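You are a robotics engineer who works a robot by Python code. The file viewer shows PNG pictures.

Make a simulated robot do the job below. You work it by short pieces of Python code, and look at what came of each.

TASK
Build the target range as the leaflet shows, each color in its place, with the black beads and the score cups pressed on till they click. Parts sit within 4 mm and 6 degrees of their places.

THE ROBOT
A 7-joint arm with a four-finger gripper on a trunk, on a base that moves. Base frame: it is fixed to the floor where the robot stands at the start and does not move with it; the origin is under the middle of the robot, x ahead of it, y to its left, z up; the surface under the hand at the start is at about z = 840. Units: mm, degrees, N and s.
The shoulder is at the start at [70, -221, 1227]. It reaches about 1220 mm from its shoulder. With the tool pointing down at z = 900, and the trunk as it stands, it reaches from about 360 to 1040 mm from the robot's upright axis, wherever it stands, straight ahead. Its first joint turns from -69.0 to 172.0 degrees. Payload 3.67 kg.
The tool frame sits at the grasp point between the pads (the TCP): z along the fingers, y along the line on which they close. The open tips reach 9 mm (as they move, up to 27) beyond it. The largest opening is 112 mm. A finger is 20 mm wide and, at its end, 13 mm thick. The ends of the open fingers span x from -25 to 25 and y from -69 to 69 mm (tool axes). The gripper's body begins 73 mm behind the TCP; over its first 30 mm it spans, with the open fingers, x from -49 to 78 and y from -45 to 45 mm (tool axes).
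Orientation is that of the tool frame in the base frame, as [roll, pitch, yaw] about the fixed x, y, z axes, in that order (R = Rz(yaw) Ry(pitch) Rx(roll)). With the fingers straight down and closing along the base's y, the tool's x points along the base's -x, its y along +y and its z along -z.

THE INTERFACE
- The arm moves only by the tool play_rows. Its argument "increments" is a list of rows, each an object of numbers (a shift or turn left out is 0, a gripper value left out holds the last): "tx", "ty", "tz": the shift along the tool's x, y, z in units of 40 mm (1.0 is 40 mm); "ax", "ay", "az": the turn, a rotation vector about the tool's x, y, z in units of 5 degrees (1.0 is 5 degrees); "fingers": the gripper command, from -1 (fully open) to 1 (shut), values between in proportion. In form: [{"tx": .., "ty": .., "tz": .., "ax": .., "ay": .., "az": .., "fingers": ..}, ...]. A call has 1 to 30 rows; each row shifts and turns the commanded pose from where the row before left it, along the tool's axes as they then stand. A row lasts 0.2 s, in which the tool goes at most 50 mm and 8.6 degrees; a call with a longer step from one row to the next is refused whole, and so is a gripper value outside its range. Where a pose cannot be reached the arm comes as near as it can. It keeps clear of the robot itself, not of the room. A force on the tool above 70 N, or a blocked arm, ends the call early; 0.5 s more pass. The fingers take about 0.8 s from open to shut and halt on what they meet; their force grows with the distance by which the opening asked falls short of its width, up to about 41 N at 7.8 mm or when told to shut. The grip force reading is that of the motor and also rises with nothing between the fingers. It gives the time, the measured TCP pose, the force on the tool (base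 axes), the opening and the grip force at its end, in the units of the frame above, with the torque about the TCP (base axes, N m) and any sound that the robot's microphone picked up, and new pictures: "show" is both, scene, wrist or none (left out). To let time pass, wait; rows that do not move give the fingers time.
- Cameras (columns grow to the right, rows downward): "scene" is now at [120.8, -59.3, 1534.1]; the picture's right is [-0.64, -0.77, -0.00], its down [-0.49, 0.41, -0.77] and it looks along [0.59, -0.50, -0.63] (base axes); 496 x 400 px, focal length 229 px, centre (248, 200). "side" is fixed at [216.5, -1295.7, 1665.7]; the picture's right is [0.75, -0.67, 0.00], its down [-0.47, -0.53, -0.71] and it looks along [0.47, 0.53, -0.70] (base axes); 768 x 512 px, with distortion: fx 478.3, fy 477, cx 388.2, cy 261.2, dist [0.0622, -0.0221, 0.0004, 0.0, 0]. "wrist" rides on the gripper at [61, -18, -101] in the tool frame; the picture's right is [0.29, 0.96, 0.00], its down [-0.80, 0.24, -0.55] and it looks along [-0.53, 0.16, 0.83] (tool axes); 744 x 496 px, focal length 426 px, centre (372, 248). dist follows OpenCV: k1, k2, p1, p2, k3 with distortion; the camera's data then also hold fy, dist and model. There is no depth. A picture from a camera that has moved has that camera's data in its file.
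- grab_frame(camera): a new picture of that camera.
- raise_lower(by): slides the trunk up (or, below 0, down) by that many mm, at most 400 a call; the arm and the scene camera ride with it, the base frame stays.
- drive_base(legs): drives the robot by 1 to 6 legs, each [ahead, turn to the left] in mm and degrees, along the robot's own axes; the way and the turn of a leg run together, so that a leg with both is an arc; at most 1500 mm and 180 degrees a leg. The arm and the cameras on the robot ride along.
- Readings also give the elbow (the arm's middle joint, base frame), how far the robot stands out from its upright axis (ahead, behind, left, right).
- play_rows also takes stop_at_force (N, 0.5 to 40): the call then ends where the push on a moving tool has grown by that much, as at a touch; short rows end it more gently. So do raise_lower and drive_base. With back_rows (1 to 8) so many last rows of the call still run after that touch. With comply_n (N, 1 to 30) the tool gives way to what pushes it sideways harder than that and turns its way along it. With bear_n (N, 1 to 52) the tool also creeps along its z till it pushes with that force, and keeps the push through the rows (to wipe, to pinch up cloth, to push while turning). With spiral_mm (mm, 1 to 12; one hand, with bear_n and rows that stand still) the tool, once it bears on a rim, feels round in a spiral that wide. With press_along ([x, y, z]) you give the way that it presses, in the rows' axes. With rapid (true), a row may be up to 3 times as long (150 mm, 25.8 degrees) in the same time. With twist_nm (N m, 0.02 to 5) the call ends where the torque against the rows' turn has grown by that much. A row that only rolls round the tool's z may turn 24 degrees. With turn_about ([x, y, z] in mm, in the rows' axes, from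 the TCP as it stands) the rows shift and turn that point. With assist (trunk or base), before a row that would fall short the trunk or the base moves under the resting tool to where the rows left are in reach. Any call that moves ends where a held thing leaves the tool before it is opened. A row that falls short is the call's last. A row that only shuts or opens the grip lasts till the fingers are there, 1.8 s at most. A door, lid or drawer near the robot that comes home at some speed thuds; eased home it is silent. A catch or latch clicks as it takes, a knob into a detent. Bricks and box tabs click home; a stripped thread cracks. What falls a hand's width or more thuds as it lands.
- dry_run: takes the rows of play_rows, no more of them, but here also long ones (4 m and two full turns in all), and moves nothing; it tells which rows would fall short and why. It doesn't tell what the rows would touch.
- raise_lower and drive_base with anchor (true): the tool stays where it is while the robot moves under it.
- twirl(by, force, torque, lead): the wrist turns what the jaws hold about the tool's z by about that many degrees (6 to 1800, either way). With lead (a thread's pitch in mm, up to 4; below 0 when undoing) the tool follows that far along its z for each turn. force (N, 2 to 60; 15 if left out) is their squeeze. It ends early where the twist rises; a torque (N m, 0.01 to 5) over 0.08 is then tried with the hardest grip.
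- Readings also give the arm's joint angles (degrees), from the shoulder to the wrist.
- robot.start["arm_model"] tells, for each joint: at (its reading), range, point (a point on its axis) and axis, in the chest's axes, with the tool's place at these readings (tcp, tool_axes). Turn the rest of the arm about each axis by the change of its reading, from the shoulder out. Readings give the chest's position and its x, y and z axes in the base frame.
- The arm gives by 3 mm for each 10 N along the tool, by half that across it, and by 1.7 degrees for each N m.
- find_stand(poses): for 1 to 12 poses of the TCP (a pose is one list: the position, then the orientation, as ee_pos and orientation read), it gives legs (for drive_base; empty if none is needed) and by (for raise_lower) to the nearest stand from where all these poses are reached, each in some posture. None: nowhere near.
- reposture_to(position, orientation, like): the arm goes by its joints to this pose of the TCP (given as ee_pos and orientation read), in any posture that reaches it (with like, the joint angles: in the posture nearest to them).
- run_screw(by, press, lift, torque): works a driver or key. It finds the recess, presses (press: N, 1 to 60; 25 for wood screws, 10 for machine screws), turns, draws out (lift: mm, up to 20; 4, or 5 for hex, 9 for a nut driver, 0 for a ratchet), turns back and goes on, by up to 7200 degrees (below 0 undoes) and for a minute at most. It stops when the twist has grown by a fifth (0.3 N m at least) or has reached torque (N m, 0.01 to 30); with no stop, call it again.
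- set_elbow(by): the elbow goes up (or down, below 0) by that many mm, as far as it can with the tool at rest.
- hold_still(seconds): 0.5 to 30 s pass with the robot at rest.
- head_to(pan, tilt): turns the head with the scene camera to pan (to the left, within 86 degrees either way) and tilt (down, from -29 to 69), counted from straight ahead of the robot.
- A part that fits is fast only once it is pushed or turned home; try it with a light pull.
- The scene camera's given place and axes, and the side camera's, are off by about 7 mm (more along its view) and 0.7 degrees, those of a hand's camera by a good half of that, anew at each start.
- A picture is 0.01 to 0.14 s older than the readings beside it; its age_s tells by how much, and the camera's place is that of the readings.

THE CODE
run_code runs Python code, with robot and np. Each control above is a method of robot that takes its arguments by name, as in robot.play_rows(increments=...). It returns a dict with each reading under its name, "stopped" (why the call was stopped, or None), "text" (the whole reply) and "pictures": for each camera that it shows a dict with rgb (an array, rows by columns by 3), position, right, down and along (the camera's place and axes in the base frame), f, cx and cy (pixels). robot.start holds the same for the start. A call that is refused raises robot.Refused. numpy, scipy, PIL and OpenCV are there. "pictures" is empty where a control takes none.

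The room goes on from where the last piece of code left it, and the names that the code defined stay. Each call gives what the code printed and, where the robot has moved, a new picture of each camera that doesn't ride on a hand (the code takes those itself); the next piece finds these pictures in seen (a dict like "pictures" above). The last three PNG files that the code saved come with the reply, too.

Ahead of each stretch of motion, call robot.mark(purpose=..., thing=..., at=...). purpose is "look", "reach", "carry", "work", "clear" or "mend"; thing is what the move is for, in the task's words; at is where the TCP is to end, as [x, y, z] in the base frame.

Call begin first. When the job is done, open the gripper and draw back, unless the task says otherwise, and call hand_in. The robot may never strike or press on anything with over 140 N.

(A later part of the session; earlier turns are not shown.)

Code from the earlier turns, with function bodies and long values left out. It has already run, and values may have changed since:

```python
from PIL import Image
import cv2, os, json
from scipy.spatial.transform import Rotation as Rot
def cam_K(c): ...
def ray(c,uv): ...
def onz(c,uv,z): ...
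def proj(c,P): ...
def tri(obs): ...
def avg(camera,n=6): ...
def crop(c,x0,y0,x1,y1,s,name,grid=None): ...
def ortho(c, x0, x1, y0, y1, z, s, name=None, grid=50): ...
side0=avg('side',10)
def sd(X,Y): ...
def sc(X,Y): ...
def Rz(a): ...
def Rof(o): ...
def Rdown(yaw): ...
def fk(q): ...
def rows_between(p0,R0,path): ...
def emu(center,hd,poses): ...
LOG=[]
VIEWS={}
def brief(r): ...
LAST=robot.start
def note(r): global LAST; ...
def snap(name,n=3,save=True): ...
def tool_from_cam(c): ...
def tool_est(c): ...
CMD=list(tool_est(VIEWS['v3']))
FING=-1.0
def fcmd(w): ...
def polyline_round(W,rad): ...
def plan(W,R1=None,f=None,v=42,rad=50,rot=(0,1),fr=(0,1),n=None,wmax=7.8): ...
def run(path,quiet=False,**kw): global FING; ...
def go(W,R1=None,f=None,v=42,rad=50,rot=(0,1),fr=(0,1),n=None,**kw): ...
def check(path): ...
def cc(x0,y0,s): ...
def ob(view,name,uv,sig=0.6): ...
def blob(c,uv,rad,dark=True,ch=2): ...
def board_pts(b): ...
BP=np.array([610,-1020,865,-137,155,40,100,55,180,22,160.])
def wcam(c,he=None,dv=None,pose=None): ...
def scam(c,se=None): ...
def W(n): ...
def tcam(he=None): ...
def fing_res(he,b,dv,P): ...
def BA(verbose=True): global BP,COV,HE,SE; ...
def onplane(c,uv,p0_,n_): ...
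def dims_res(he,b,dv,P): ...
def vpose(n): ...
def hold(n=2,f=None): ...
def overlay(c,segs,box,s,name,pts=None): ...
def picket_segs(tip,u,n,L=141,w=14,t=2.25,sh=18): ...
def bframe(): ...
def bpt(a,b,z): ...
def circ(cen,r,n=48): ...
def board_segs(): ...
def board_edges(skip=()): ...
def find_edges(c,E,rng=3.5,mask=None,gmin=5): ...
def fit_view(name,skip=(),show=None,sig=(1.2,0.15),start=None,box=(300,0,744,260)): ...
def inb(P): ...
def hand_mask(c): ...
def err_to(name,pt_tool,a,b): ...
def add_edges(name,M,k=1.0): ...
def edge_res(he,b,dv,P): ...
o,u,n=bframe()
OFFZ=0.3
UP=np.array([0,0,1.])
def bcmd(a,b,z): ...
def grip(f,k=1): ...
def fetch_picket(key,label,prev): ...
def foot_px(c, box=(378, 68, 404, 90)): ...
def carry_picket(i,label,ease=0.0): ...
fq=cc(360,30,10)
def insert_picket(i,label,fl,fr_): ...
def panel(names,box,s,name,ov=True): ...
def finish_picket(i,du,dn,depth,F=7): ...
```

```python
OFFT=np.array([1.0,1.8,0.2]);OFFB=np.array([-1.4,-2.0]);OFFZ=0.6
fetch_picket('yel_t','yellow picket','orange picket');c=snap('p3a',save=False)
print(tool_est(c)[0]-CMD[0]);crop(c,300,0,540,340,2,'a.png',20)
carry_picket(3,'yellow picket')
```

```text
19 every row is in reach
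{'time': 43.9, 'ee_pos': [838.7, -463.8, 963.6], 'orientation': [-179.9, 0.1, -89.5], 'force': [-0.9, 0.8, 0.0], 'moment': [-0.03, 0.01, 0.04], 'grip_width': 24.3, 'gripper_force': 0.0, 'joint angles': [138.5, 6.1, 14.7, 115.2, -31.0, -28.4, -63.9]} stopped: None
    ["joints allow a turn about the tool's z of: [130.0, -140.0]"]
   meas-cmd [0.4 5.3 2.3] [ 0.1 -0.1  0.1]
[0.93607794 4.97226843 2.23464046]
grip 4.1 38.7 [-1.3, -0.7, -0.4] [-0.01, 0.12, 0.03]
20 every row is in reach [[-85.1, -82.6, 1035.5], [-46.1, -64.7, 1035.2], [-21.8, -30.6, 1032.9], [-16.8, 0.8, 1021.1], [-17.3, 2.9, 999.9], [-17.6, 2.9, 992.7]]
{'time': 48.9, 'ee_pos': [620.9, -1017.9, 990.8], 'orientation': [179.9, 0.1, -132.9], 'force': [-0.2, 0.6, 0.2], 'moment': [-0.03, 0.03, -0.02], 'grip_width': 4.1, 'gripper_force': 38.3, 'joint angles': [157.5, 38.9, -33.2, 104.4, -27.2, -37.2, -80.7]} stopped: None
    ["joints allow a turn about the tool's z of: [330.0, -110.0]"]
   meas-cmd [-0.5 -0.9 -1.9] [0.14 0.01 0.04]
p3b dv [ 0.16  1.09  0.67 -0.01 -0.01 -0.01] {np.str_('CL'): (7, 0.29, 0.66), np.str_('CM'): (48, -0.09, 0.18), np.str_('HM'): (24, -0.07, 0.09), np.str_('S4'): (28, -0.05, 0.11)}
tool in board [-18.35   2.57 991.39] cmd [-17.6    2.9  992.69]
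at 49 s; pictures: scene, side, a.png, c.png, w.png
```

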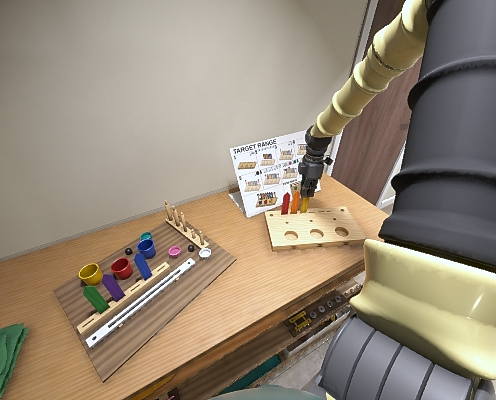

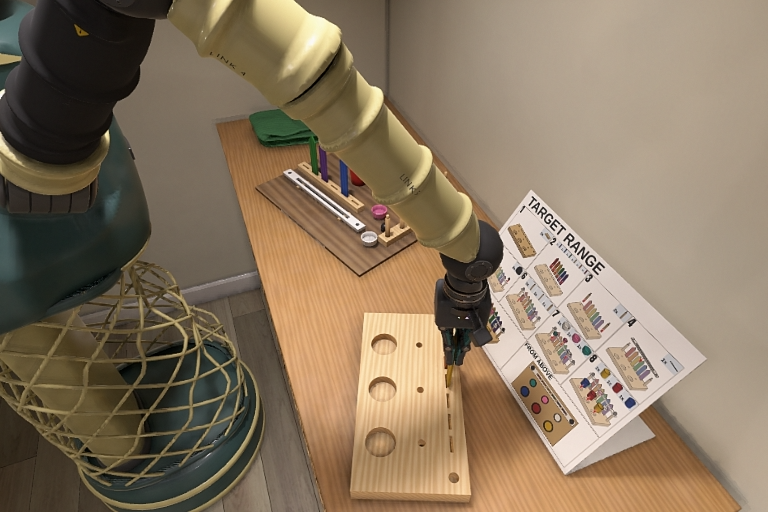

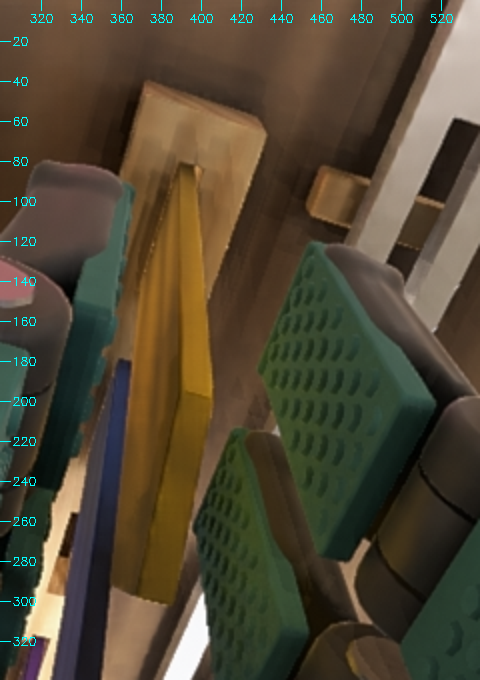

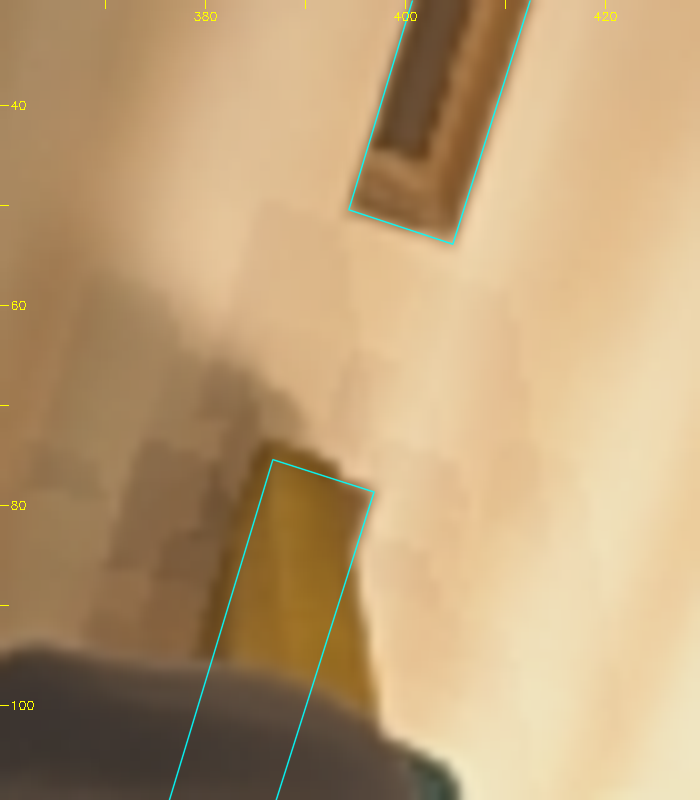

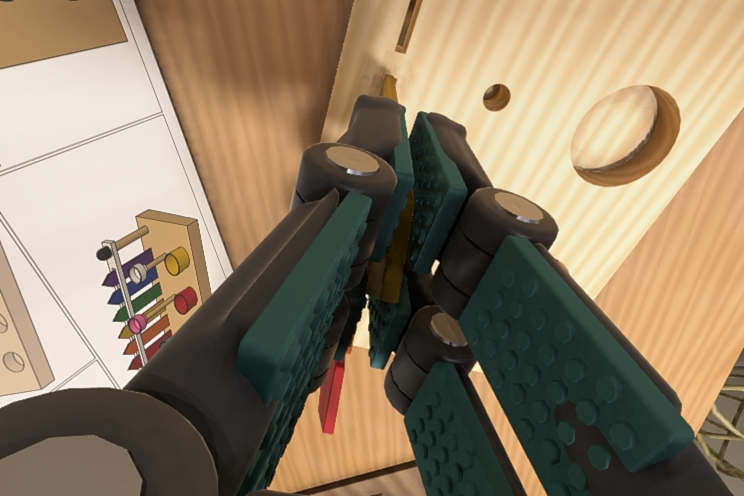

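```python
for r in LOG[2:]:
    A=np.array(r['chest axes']);p,R,_=fk(r['joint angles']);pw=np.array(r['chest position'])+A.T@p
    print(r['time'],r['chest position'],A[2].round(4),round(np.degrees(np.arctan2(A[0,1],A[0,0])),2),'ee',r['ee_pos'],'fk-ee',(pw-r['ee_pos']).round(1))
c=snap('p3b2',save=False);print(c['position'],VIEWS['p3b']['position'])
panel(['p2b','p3b','p3b2'],(372,60,408,110),12,'a.png',ov=False)
```

```text
7.3 [204.4, -234.0, 1226.4] [-0.0002 -0.0008  1.    ] -8.36 ee [849.0, -566.0, 1133.8] fk-ee [-1.3  1.1 -0.6]
10.8 [204.5, -233.9, 1226.4] [-0.0001  0.0001  1.    ] -8.42 ee [845.8, -362.8, 1040.0] fk-ee [-0.6 -0.8  0.6]
12.3 [204.8, -234.0, 1226.4] [0.0002 0.     1.    ] -8.43 ee [840.8, -374.0, 961.6] fk-ee [-0.7  0.8 -0.6]
13.7 [204.7, -234.3, 1226.4] [ 0.0001 -0.0003  1.    ] -8.42 ee [837.5, -373.6, 960.6] fk-ee [ 0.5 -0.7  0.2]
18.7 [204.8, -234.5, 1226.3] [ 0.0002 -0.0008  1.    ] -8.42 ee [673.3, -953.9, 1002.4] fk-ee [ 0.4  0.6 -0.9]
19.6 [205.6, -234.4, 1226.9] [ 0.0002 -0.0007  1.    ] -8.42 ee [674.9, -956.6, 993.0] fk-ee [ 0.8  0.2 -0.7]
22.1 [205.4, -234.5, 1226.8] [ 0.0001 -0.0008  1.    ] -8.42 ee [674.6, -955.1, 965.3] fk-ee [0.3 0.3 0.5]
22.6 [205.4, -234.5, 1226.8] [ 0.0001 -0.0008  1.    ] -8.42 ee [675.8, -954.9, 966.4] fk-ee [-0.3  0.1 -0.7]
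28.2 [204.4, -234.2, 1227.6] [ 0.0001 -0.0002  1.    ] -8.42 ee [838.7, -236.2, 961.6] fk-ee [-0.9 -0.7 -0.1]
28.9 [204.4, -234.1, 1227.6] [ 0.0002 -0.0001  1.    ] -8.42 ee [836.4, -237.4, 961.7] fk-ee [-0.7  0.3 -0.5]
29.2 [204.4, -234.1, 1227.6] [ 0.0001 -0.0001  1.    ] -8.42 ee [836.4, -237.4, 961.7] fk-ee [-0.6  0.3 -0.5]
35.1 [205.0, -235.0, 1226.9] [ 0.0001 -0.0008  1.    ] -8.42 ee [646.4, -985.7, 994.5] fk-ee [-0.2 -0.4  0.2]
36.8 [204.8, -234.6, 1226.9] [-0.0001 -0.0004  1.    ] -8.42 ee [647.6, -986.4, 984.4] fk-ee [ 0.3 -0.6  0.2]
39.1 [204.9, -234.6, 1226.8] [ 0.     -0.0005  1.    ] -8.42 ee [647.4, -985.5, 965.7] fk-ee [ 0.7 -0.8  1.3]
39.6 [205.1, -235.0, 1226.9] [ 0.0002 -0.0008  1.    ] -8.42 ee [647.7, -986.3, 966.1] fk-ee [-0.3  0.7 -0.5]
43.9 [205.0, -234.7, 1226.9] [ 0.0001 -0.0005  1.    ] -8.42 ee [838.7, -463.8, 963.6] fk-ee [ 0.4 -1.6 -0.5]
44.4 [204.5, -233.7, 1226.7] [ 0.0001 -0.0003  1.    ] -8.42 ee [839.2, -464.5, 964.8] fk-ee [-0.9 -0.5 -1.7]
48.9 [205.6, -234.5, 1226.4] [ 0.0001 -0.0008  1.    ] -8.43 ee [620.9, -1017.9, 990.8] fk-ee [1.5 1.5 1.6]
[  593.8 -1073.9  1091.8] [  593.8 -1073.9  1091.8]
at 49 s; pictures: a.png
```

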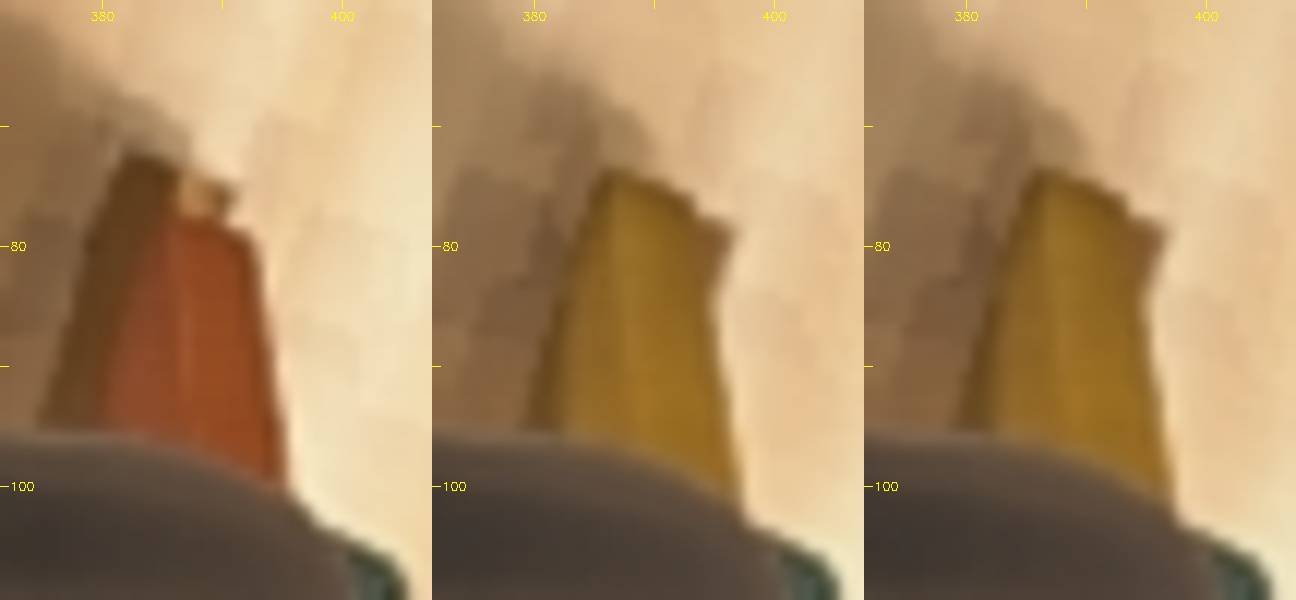

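```python
def insert_picket(i,label,fl,fr_,zt=116,F=7):
    nm='p%db'%i;a=(i-3.5)*40
    ft=onplane(tcam(),[fq(*fl),fq(*fr_)],(0,0,zt),(0,0,1)).mean(0)-[13.5,0.3,0]
    e,h=err_to(nm,ft,a,0);print('foot',ft.round(2),'err',e.round(2),'h',round(h,1))
    p=CMD[0]+e[0]*u+e[1]*n
    robot.mark(purpose='carry',thing=label,at=(p+[0,0,-h-23]).round(1).tolist())
    dzs=[max(h-4,0),max(h-1.5,0.3),h+1.5,h+5,h+10,h+15,h+19,h+22,h+26]
    r=run([(p+[0,0,-dz],CMD[1],None) for dz in dzs],stop_at_force=F)
    c=snap('p%dc'%i,save=False)
    if r['stopped']: CMD[0][2]=tool_est(c)[0][2]-OFFZ
    fit_view('p%dc'%i,skip=('PL',)+tuple('S%d'%k for k in range(1,i+1)))
    q=inb(vpose('p%dc'%i)[0]);print('tool in board',q.round(2),'cmd',inb(CMD[0]).round(2),'depth',round(BP[2]-(q[2]-zt),1))
    return BP[2]-(q[2]-zt)
d=insert_picket(3,'yellow picket',(266,440),(340,466),117.5)
```

```text
foot [  0.34   0.85 117.5 ] err [-1.86 -1.58] h 1.1
{'time': 51.4, 'ee_pos': [620.8, -1011.3, 968.6], 'orientation': [179.9, -0.1, -132.9], 'force': [-1.0, -1.8, -0.3], 'moment': [-0.11, 0.02, 0.04], 'grip_width': 4.1, 'gripper_force': 37.9, 'joint angles': [155.3, 39.4, -32.6, 104.9, -27.6, -34.9, -80.0]} stopped: stopped in row 9: the force on the tool changed by as much as was asked; the commanded pose now lies on the row's line, as far along as the tool got
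    ["joints allow a turn about the tool's z of: [330.0, -110.0]", "stopped in row 9: the force on the tool changed by as much as was asked; the commanded pose now lies on the row's line, as far along as the tool got"]
   meas-cmd [-0.7  3.2  3. ] [-0.01  0.14  0.04]
p3c dv [-0.13 -0.07  0.39 -0.04 -0.05 -0.02] {np.str_('CL'): (4, -0.43, 0.52), np.str_('CM'): (48, -0.07, 0.19), np.str_('E0'): (1, -0.39, 0.0), np.str_('HM'): (24, -0.12, 0.08), np.str_('S4'): (26, -0.06, 0.13)}
tool in board [-21.34  -0.52 968.86] cmd [-19.46   1.32 967.87] depth 21.4
at 51 s; pictures: scene, side
```

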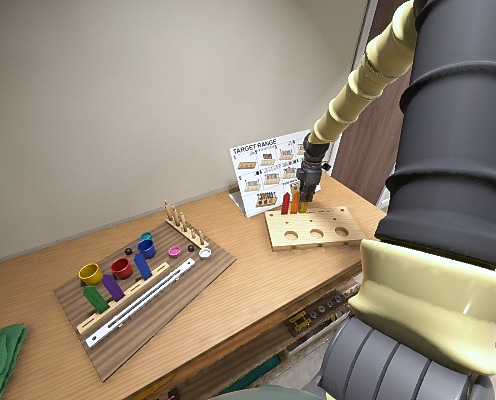

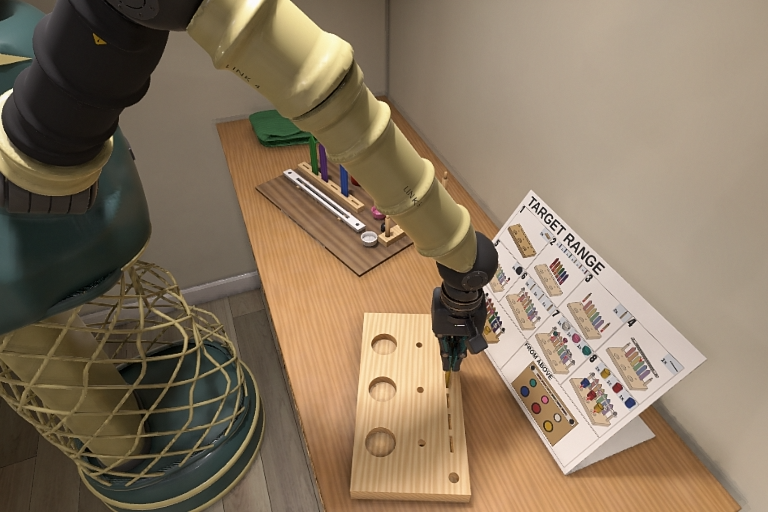

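```python
def plan(W,R1=None,f=None,v=42,rad=50,rot=(0,1),fr=(0,1),n=None,wmax=7.8,tail=5.):
    p0,R0=CMD
    R1=R0 if R1 is None else R1
    P=polyline_round([p0]+list(W),rad)
    if len(P)<2: P=np.array([p0,p0+1e-5])
    s=np.r_[0,np.cumsum(np.linalg.norm(np.diff(P,axis=0),axis=1))];L=s[-1]
    rv=Rot.from_matrix(R0.T@R1).as_rotvec();A=np.degrees(np.linalg.norm(rv))
    N=n or 2
    while True:
        k=np.arange(N)+.5
        w=np.minimum(1,np.minimum(k/min(3.,N/2.5),((N-k)/min(tail,N/1.7))**1.5)); u_=np.cumsum(w)/w.sum()
        ur=np.clip((u_-rot[0])/(rot[1]-rot[0]),0,1)
        if n or (np.max(np.diff(np.r_[0,u_]))*L<=v and np.max(np.diff(np.r_[0,ur]))*A<=wmax): break
        N+=1
    path=[]
    for ui,uri in zip(u_,ur):
        p=np.array([np.interp(ui*L,s,P[:,j]) for j in range(3)])
        R=R0@Rot.from_rotvec(rv*uri).as_matrix()
        ff=None
        if f is not None:
            uf=np.clip((ui-fr[0])/(fr[1]-fr[0]),0,1)
            ff=None if uf<=0 else FING+(f-FING)*uf
        path.append((p,R,ff))
    return path
def carry_picket(i,label):
    a=(i-3.5)*40
    grip(1.0)
    print('grip',LAST['grip_width'],LAST['gripper_force'],LAST['force'],LAST['moment'],LAST['ee_pos'])
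    assert 2.5<LAST['grip_width']<5.5 and LAST['gripper_force']>20
    p=CMD[0].copy()
    hov=bcmd(a+0.7,0.8,BP[2]+116+8)
    robot.mark(purpose='carry',thing=label,at=(hov-UP*31).round(1).tolist())
    pa=plan([p+[0,0,75],p+[-62,-12,75],bcmd(a-8,-62,1036),hov*[1,1,0]+UP*1032+u*1.0,hov],Rdown(BP[3]),None,rad=[30,60,45,20],rot=(0.2,0.85),v=46)
    Q=inb(np.array([q[0] for q in pa]));print(len(pa),check(pa),Q[-7:].round(1).tolist())
    run(pa);nm='p%db'%i;snap(nm,save=False)
    M=fit_view(nm,skip=('PL',)+tuple('S%d'%k for k in range(1,i+1)))
    overlay(W(nm),board_segs(),(360,30,430,110),10,'c.png')
    Image.fromarray(VIEWS[nm]['rgb']).save('w.png')
    print('tool in board',inb(vpose(nm)[0]).round(2),'cmd',inb(CMD[0]).round(2))
OFFB=np.array([-1.6,-1.9])
fetch_picket('grn_t','green picket','yellow picket');c=snap('p4a',save=False)
print(tool_est(c)[0]-CMD[0]);crop(c,300,0,540,340,2,'a.png',20)
carry_picket(4,'green picket')
```

```text
25 every row is in reach
{'time': 58.0, 'ee_pos': [835.9, -282.6, 962.4], 'orientation': [-179.9, 0.1, -89.7], 'force': [0.1, -0.7, -0.1], 'moment': [-0.01, 0.03, -0.01], 'grip_width': 23.9, 'gripper_force': 0.0, 'joint angles': [139.6, -10.8, 23.6, 111.8, -15.7, -28.0, -60.0]} stopped: None
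    ["joints allow a turn about the tool's z of: [20.0, -150.0]"]
   meas-cmd [-1.1  1.6  1.1] [ 0.1 -0.1 -0.1]
[-0.10360877  2.01735436  0.52976333]
grip 3.9 37.6 [-0.2, 0.0, 0.3] [0.01, 0.03, -0.02] [835.7, -283.0, 962.1]
25 every row is in reach [[-32.1, -81.8, 1035.5], [5.5, -56.1, 1035.0], [19.7, -20.4, 1033.2], [22.8, 1.3, 1021.3], [22.6, 2.7, 1005.2], [22.3, 2.7, 997.6], [22.3, 2.7, 996.2]]
{'time': 64.3, 'ee_pos': [592.2, -1044.3, 996.6], 'orientation': [-179.9, 0.0, -132.7], 'force': [0.6, -0.1, 0.2], 'moment': [-0.03, -0.02, 0.0], 'grip_width': 3.9, 'gripper_force': 37.9, 'joint angles': [157.7, 37.7, -38.2, 103.3, -20.6, -36.9, -89.6]} stopped: None
    ["joints allow a turn about the tool's z of: [330.0, -100.0]"]
   meas-cmd [-1.9  1.8  0.4] [-0.07 -0.07  0.24]
p4b dv [ 0.16  0.87  0.26  0.04 -0.01  0.02] {np.str_('CM'): (36, -0.04, 0.16), np.str_('CR'): (19, 0.07, 0.14), np.str_('S5'): (26, -0.07, 0.09)}
tool in board [ 21.33   0.14 996.75] cmd [ 22.3    2.7  996.19]
at 64 s; pictures: scene, side, a.png, c.png, w.png
```

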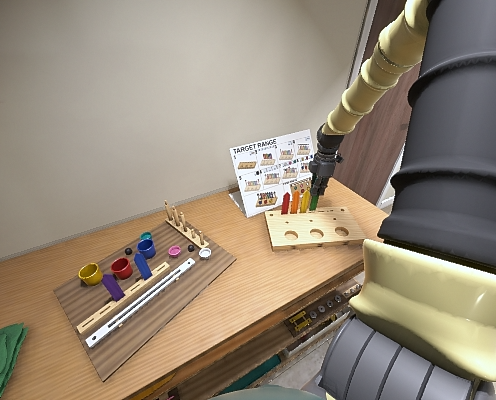

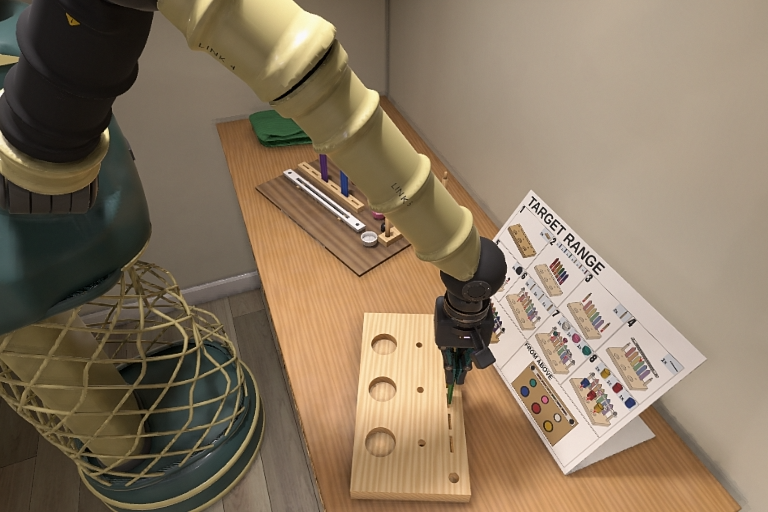

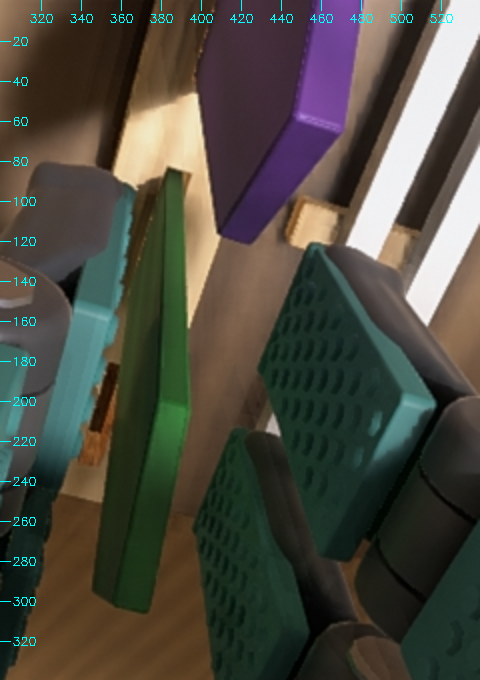

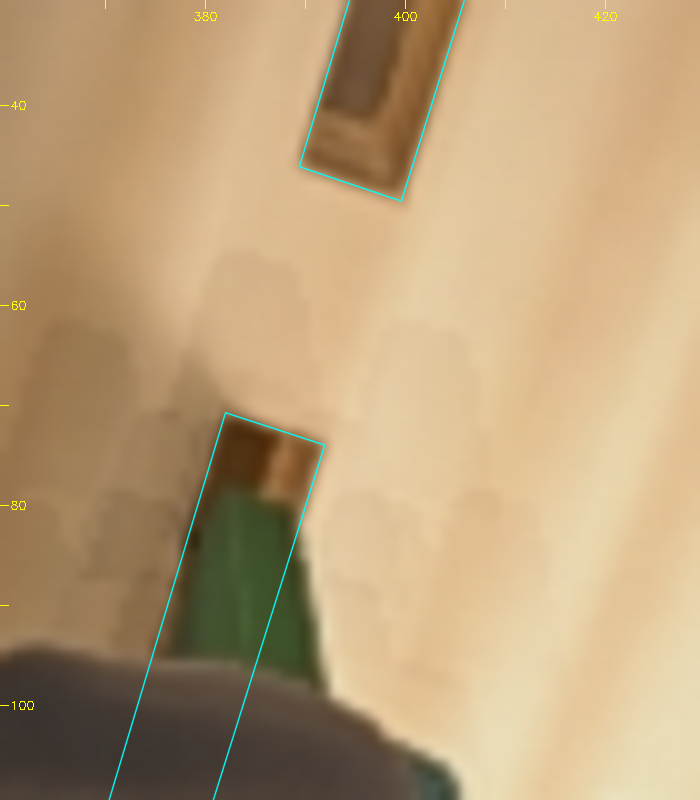

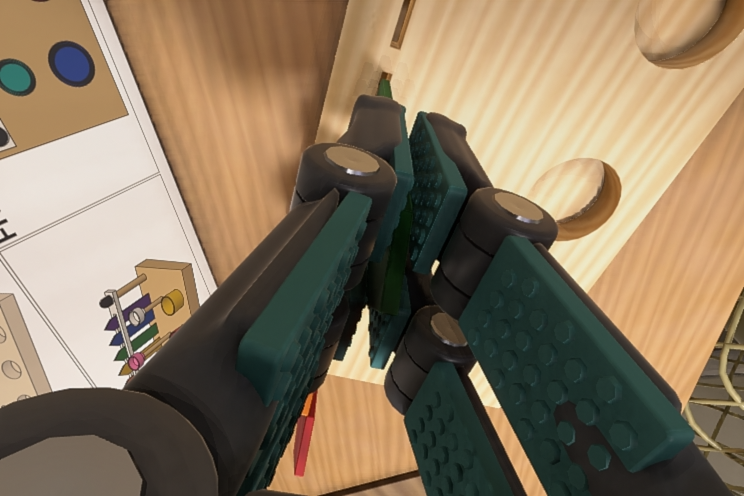

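```python
d=insert_picket(4,'green picket',(222,485),(296,503),116.5)
if d>21:
    OFFT=np.array([0.2,1.8,0.6])
    fetch_picket('blu_t','blue picket','green picket');c=snap('p5a',save=False)
    print(tool_est(c)[0]-CMD[0]);crop(c,300,0,540,340,2,'a.png',20)
    carry_picket(5,'blue picket')
```

```text
foot [ -1.73  -0.62 116.5 ] err [ 0.52 -0.73] h 7.5
{'time': 66.8, 'ee_pos': [592.6, -1044.3, 968.1], 'orientation': [-179.9, 0.1, -132.7], 'force': [0.7, 0.9, 2.1], 'moment': [-0.04, -0.06, 0.04], 'grip_width': 3.9, 'gripper_force': 38.4, 'joint angles': [155.3, 39.4, -37.4, 103.2, -21.1, -34.5, -89.3]} stopped: stopped in row 9: the force on the tool changed by as much as was asked; the commanded pose now lies on the row's line, as far along as the tool got
    ["joints allow a turn about the tool's z of: [330.0, -100.0]", "stopped in row 9: the force on the tool changed by as much as was asked; the commanded pose now lies on the row's line, as far along as the tool got"]
   meas-cmd [-0.6  1.6  5.4] [ 0.01 -0.14  0.24]
p4c dv [-0.42 -0.25 -0.25  0.04 -0.    0.04] {np.str_('CL'): (3, -0.13, 0.06), np.str_('CM'): (34, -0.04, 0.36), np.str_('CR'): (13, 0.09, 0.15), np.str_('S5'): (30, -0.12, 0.11)}
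tool in board [ 22.24   0.08 967.59] cmd [ 22.82   1.97 967.24] depth 21.7
23 every row is in reach
{'time': 73.5, 'ee_pos': [838.3, -420.4, 962.7], 'orientation': [-179.9, -0.1, -89.7], 'force': [0.1, 0.4, 0.5], 'moment': [0.02, -0.02, 0.01], 'grip_width': 23.9, 'gripper_force': 0.0, 'joint angles': [140.1, -3.4, 12.9, 115.1, -13.1, -25.7, -74.8]} stopped: None
    ["joints allow a turn about the tool's z of: [70.0, -140.0]"]
   meas-cmd [-0.4  2.3  1.8] [-0.1 -0.1 -0.1]
[-0.00752856  2.44191414  2.20815362]
grip 3.9 38.2 [0.1, -0.3, -0.2] [0.0, 0.02, -0.01] [838.6, -420.9, 962.2]
23 every row is in reach [[5.1, -77.8, 1035.4], [44.8, -55.6, 1035.0], [59.7, -20.3, 1033.2], [62.8, 1.3, 1021.2], [62.6, 2.7, 1005.2], [62.3, 2.7, 997.6], [62.3, 2.7, 996.2]]
{'time': 79.8, 'ee_pos': [564.5, -1072.8, 995.9], 'orientation': [-179.9, 0.1, -132.9], 'force': [0.4, 0.3, 0.8], 'moment': [0.01, -0.02, 0.01], 'grip_width': 3.9, 'gripper_force': 38.1, 'joint angles': [157.2, 37.4, -42.7, 101.7, -14.2, -36.9, -97.9]} stopped: None
    ["joints allow a turn about the tool's z of: [330.0, -90.0]"]
   meas-cmd [-2.3  2.5 -0.3] [ 0.01 -0.14  0.04]
p5b dv [-0.35 -0.23  0.66  0.08 -0.08  0.02] {np.str_('CL'): (3, -0.1, 0.08), np.str_('CM'): (15, 0.13, 0.35), np.str_('CR'): (46, -0.08, 0.22), np.str_('E0'): (1, -1.12, 0.0), np.str_('E3'): (1, -1.73, 0.0), np.str_('HR'): (24, -0.18, 0.14), np.str_('S6'): (27, -0.05, 0.08)}
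tool in board [ 62.34  -0.71 997.03] cmd [ 62.3    2.7  996.19]
at 80 s; pictures: scene, side, a.png, c.png, w.png
```

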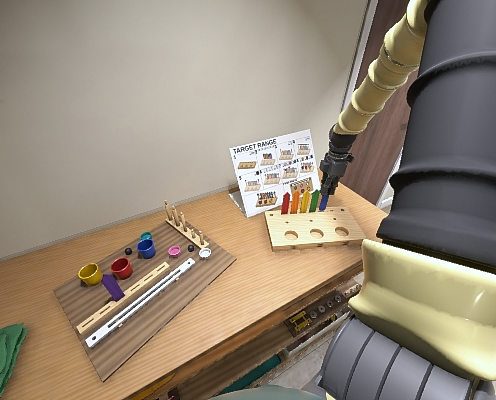

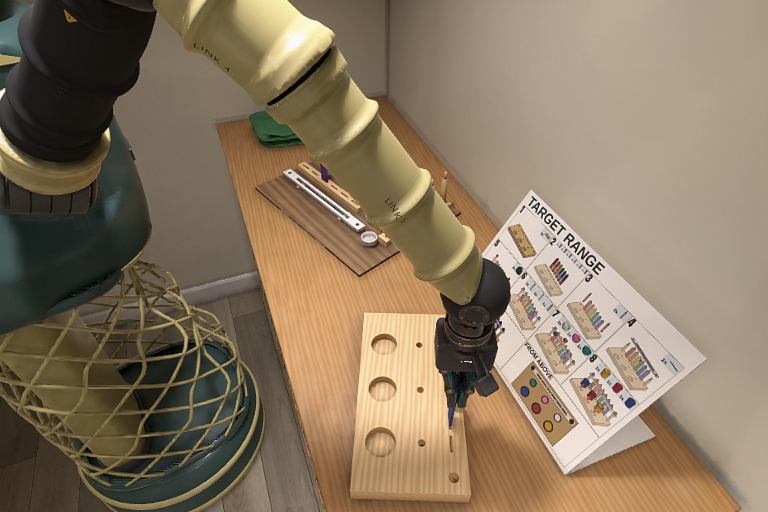

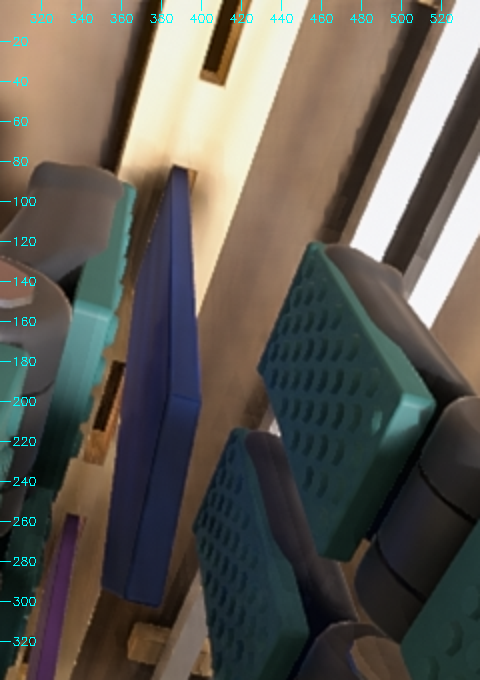

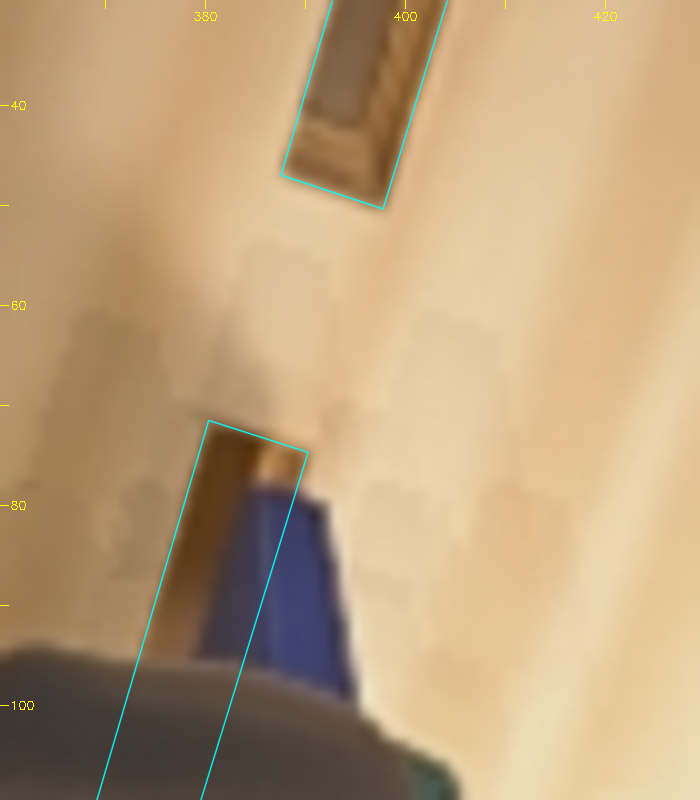

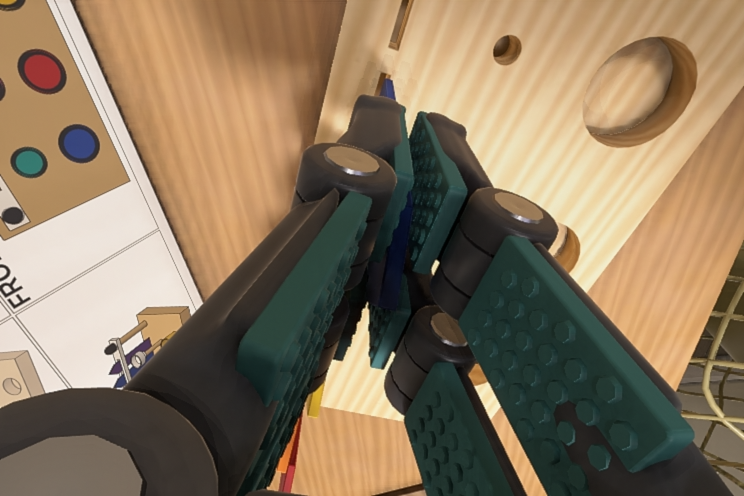

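```python
def insert_picket(i,label,fl,fr_,zt=116,F=7,bias=(0,0)):
    nm='p%db'%i;a=(i-3.5)*40
    ft=onplane(tcam(),[fq(*fl),fq(*fr_)],(0,0,zt),(0,0,1)).mean(0)-[13.5,0.3,0]
    e,h=err_to(nm,ft,a,0);print('foot',ft.round(2),'err',e.round(2),'h',round(h,1));e=e+bias
    p=CMD[0]+e[0]*u+e[1]*n
    robot.mark(purpose='carry',thing=label,at=(p+[0,0,-h-23]).round(1).tolist())
    dzs=[max(h-4,0),max(h-1.5,0.3),h+1.5,h+5,h+10,h+15,h+19,h+22,h+26]
    r=run([(p+[0,0,-dz],CMD[1],None) for dz in dzs],stop_at_force=F)
    c=snap('p%dc'%i,save=False)
    if r['stopped']: CMD[0][2]=tool_est(c)[0][2]-OFFZ
    fit_view('p%dc'%i,skip=('PL',)+tuple('S%d'%k for k in range(1,i+1)))
    q=inb(vpose('p%dc'%i)[0]);print('tool in board',q.round(2),'cmd',inb(CMD[0]).round(2),'depth',round(BP[2]-(q[2]-zt),1))
    return BP[2]-(q[2]-zt)
d=insert_picket(5,'blue picket',(252,480),(326,502),117,bias=(0.3,-0.5))
if d>21:
    OFFB=np.array([-0.5,-2.4]);OFFT=np.array([0.0,2.0,1.0])
    fetch_picket('pur_t','purple picket','blue picket');c=snap('p6a',save=False)
    print(tool_est(c)[0]-CMD[0]);Image.fromarray(c['rgb']).save('a.png')
    carry_picket(6,'purple picket')
```

```text
foot [ -1.31   0.7  117.  ] err [-0.52  1.17] h 7.3
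{'time': 82.3, 'ee_pos': [566.8, -1076.1, 967.5], 'orientation': [179.6, 0.3, -132.8], 'force': [-0.7, -0.2, 1.3], 'moment': [0.09, 0.02, 0.01], 'grip_width': 3.9, 'gripper_force': 38.8, 'joint angles': [154.6, 39.5, -41.3, 100.7, -14.6, -35.4, -97.5]} stopped: stopped in row 9: the force on the tool changed by as much as was asked; the commanded pose now lies on the row's line, as far along as the tool got
    ["joints allow a turn about the tool's z of: [330.0, -100.0]", "stopped in row 9: the force on the tool changed by as much as was asked; the commanded pose now lies on the row's line, as far along as the tool got"]
   meas-cmd [-0.6 -0.5  4.6] [0.49 0.09 0.14]
p5c dv [-0.7   0.84  0.62  0.12  0.02 -0.01] {np.str_('CL'): (3, -0.09, 0.1), np.str_('CM'): (16, 0.08, 0.15), np.str_('CR'): (35, -0.01, 0.18), np.str_('HL'): (12, 0.1, 0.08), np.str_('HR'): (24, -0.18, 0.14), np.str_('S6'): (29, -0.04, 0.07)}
tool in board [ 61.88   2.12 967.09] cmd [ 62.08   3.37 965.87] depth 22.7
26 every row is in reach
{'time': 89.2, 'ee_pos': [837.3, -329.5, 964.8], 'orientation': [-179.9, 0.1, -89.5], 'force': [0.0, -0.3, -0.7], 'moment': [-0.01, -0.04, -0.02], 'grip_width': 24.0, 'gripper_force': 0.1, 'joint angles': [141.7, -13.0, 16.7, 113.4, -1.2, -26.4, -76.7]} stopped: None
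    ["joints allow a turn about the tool's z of: [10.0, -150.0]"]
   meas-cmd [-1.   1.   4.3] [ 0.1 -0.1  0.1]
[-0.861672    1.00567544  4.31513549]
grip 3.8 38.0 [-0.2, -0.2, -1.0] [-0.01, -0.03, -0.01] [837.5, -329.7, 964.5]
26 every row is in reach [[47.0, -77.8, 1035.4], [84.9, -54.2, 1034.9], [98.8, -19.0, 1033.2], [101.7, 2.0, 1020.9], [101.4, 3.2, 1005.0], [101.2, 3.2, 997.6], [101.2, 3.2, 996.2]]
{'time': 96.1, 'ee_pos': [540.6, -1102.1, 998.8], 'orientation': [-179.9, 0.1, -132.8], 'force': [-0.4, 0.3, -0.2], 'moment': [-0.04, 0.01, -0.01], 'grip_width': 3.8, 'gripper_force': 38.0, 'joint angles': [155.9, 37.5, -46.3, 99.0, -7.9, -37.8, -105.9]} stopped: None
    ["joints allow a turn about the tool's z of: [330.0, -90.0]"]
   meas-cmd [-0.1  2.1  2.6] [ 0.01 -0.14  0.14]
p6b dv [ 0.33 -0.45 -0.22  0.02 -0.03  0.11] {np.str_('CL'): (10, 0.19, 0.1), np.str_('CR'): (46, -0.03, 0.27), np.str_('E0'): (1, -1.59, 0.0), np.str_('HL'): (24, 0.27, 0.08), np.str_('HR'): (22, -0.04, 0.14)}
tool in board [ 99.7    2.94 998.34] cmd [101.2    3.2  996.19]
at 96 s; pictures: scene, side, a.png, c.png, w.png
```

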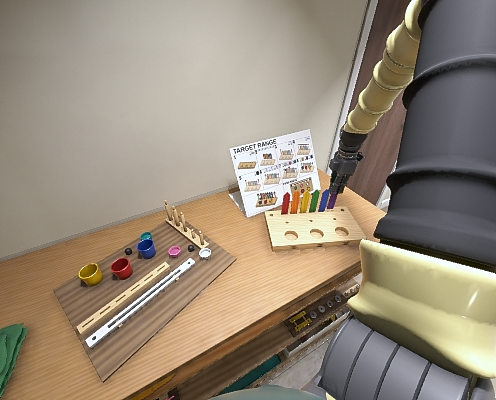

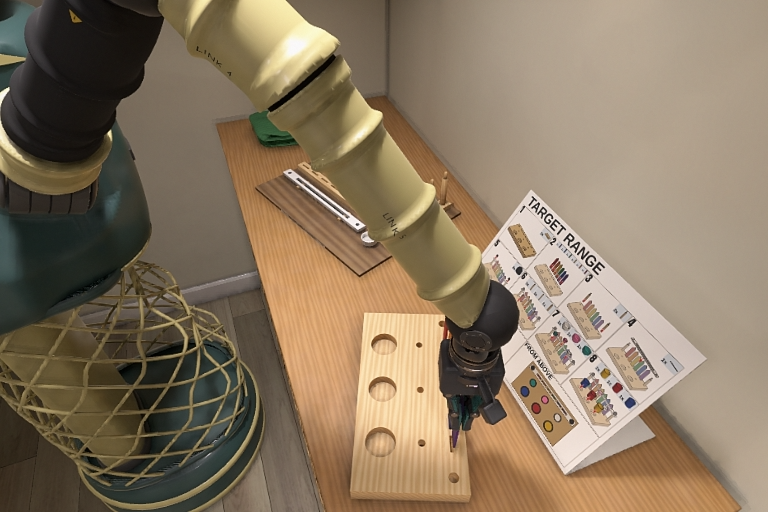

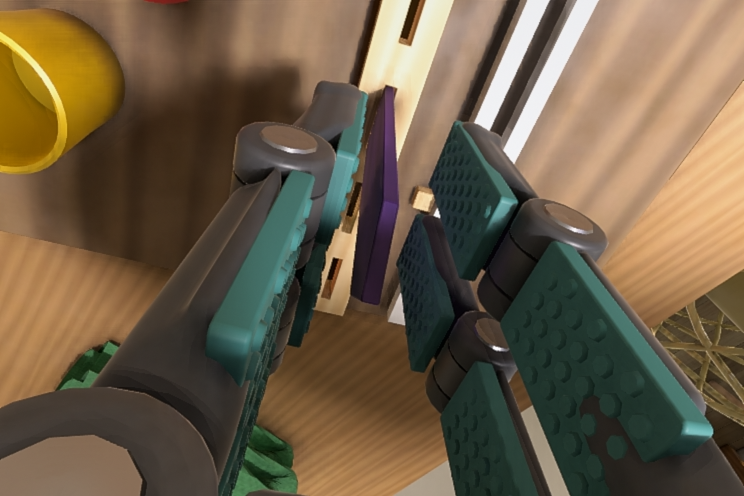

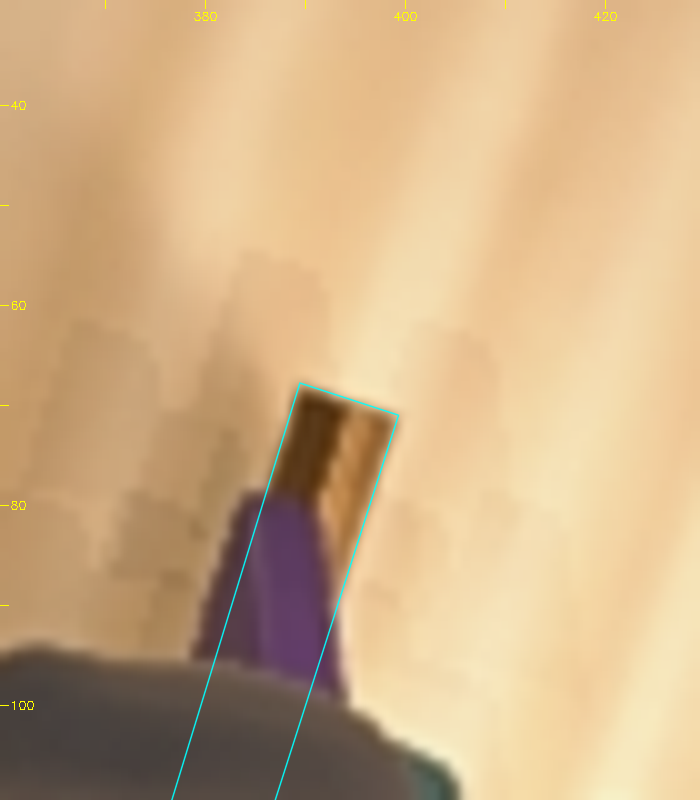

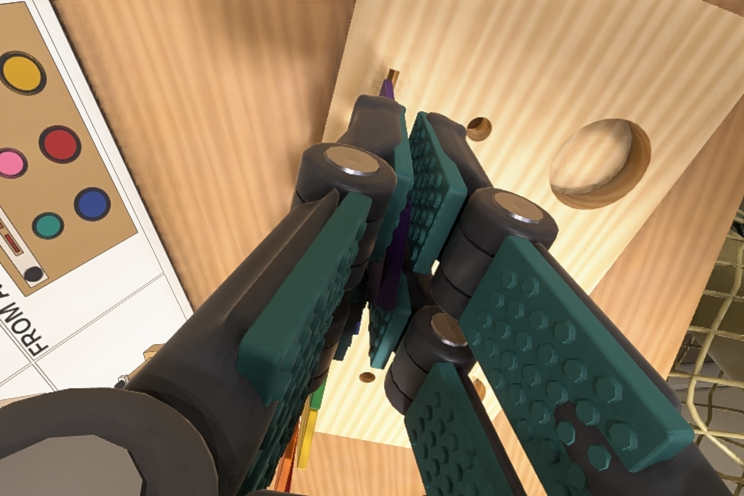

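```python
d=insert_picket(6,'purple picket',(243,488),(315,503),119,bias=(0.0,0.2))
crop(VIEWS['v3'],240,0,440,310,4,'a.png',10)
s=avg('side',8);crop(side0,350,160,460,255,12,'b.png',10)
```

```text
foot [ -2.03   0.52 119.  ] err [ 2.78 -2.68] h 6.6
{'time': 98.7, 'ee_pos': [535.3, -1102.2, 969.6], 'orientation': [-179.7, 0.4, -132.8], 'force': [1.6, -0.3, 0.8], 'moment': [-0.06, -0.11, -0.04], 'grip_width': 3.8, 'gripper_force': 38.1, 'joint angles': [154.5, 39.5, -45.7, 99.4, -8.5, -35.1, -105.8]} stopped: stopped in row 9: the force on the tool changed by as much as was asked; the commanded pose now lies on the row's line, as far along as the tool got
    ["joints allow a turn about the tool's z of: [330.0, -90.0]", "stopped in row 9: the force on the tool changed by as much as was asked; the commanded pose now lies on the row's line, as far along as the tool got"]
   meas-cmd [-1.7  2.3  6. ] [ 0.09 -0.49  0.14]
p6c dv [ 0.13  0.42 -0.3   0.03  0.05  0.07] {np.str_('CR'): (42, 0.01, 0.26), np.str_('E0'): (1, -0.49, 0.0), np.str_('HL'): (24, 0.2, 0.11), np.str_('HR'): (16, -0.02, 0.11)}
tool in board [102.52  -1.39 968.67] cmd [103.98   0.72 968.37] depth 23.1
at 99 s; pictures: scene, side, a.png, b.png
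```

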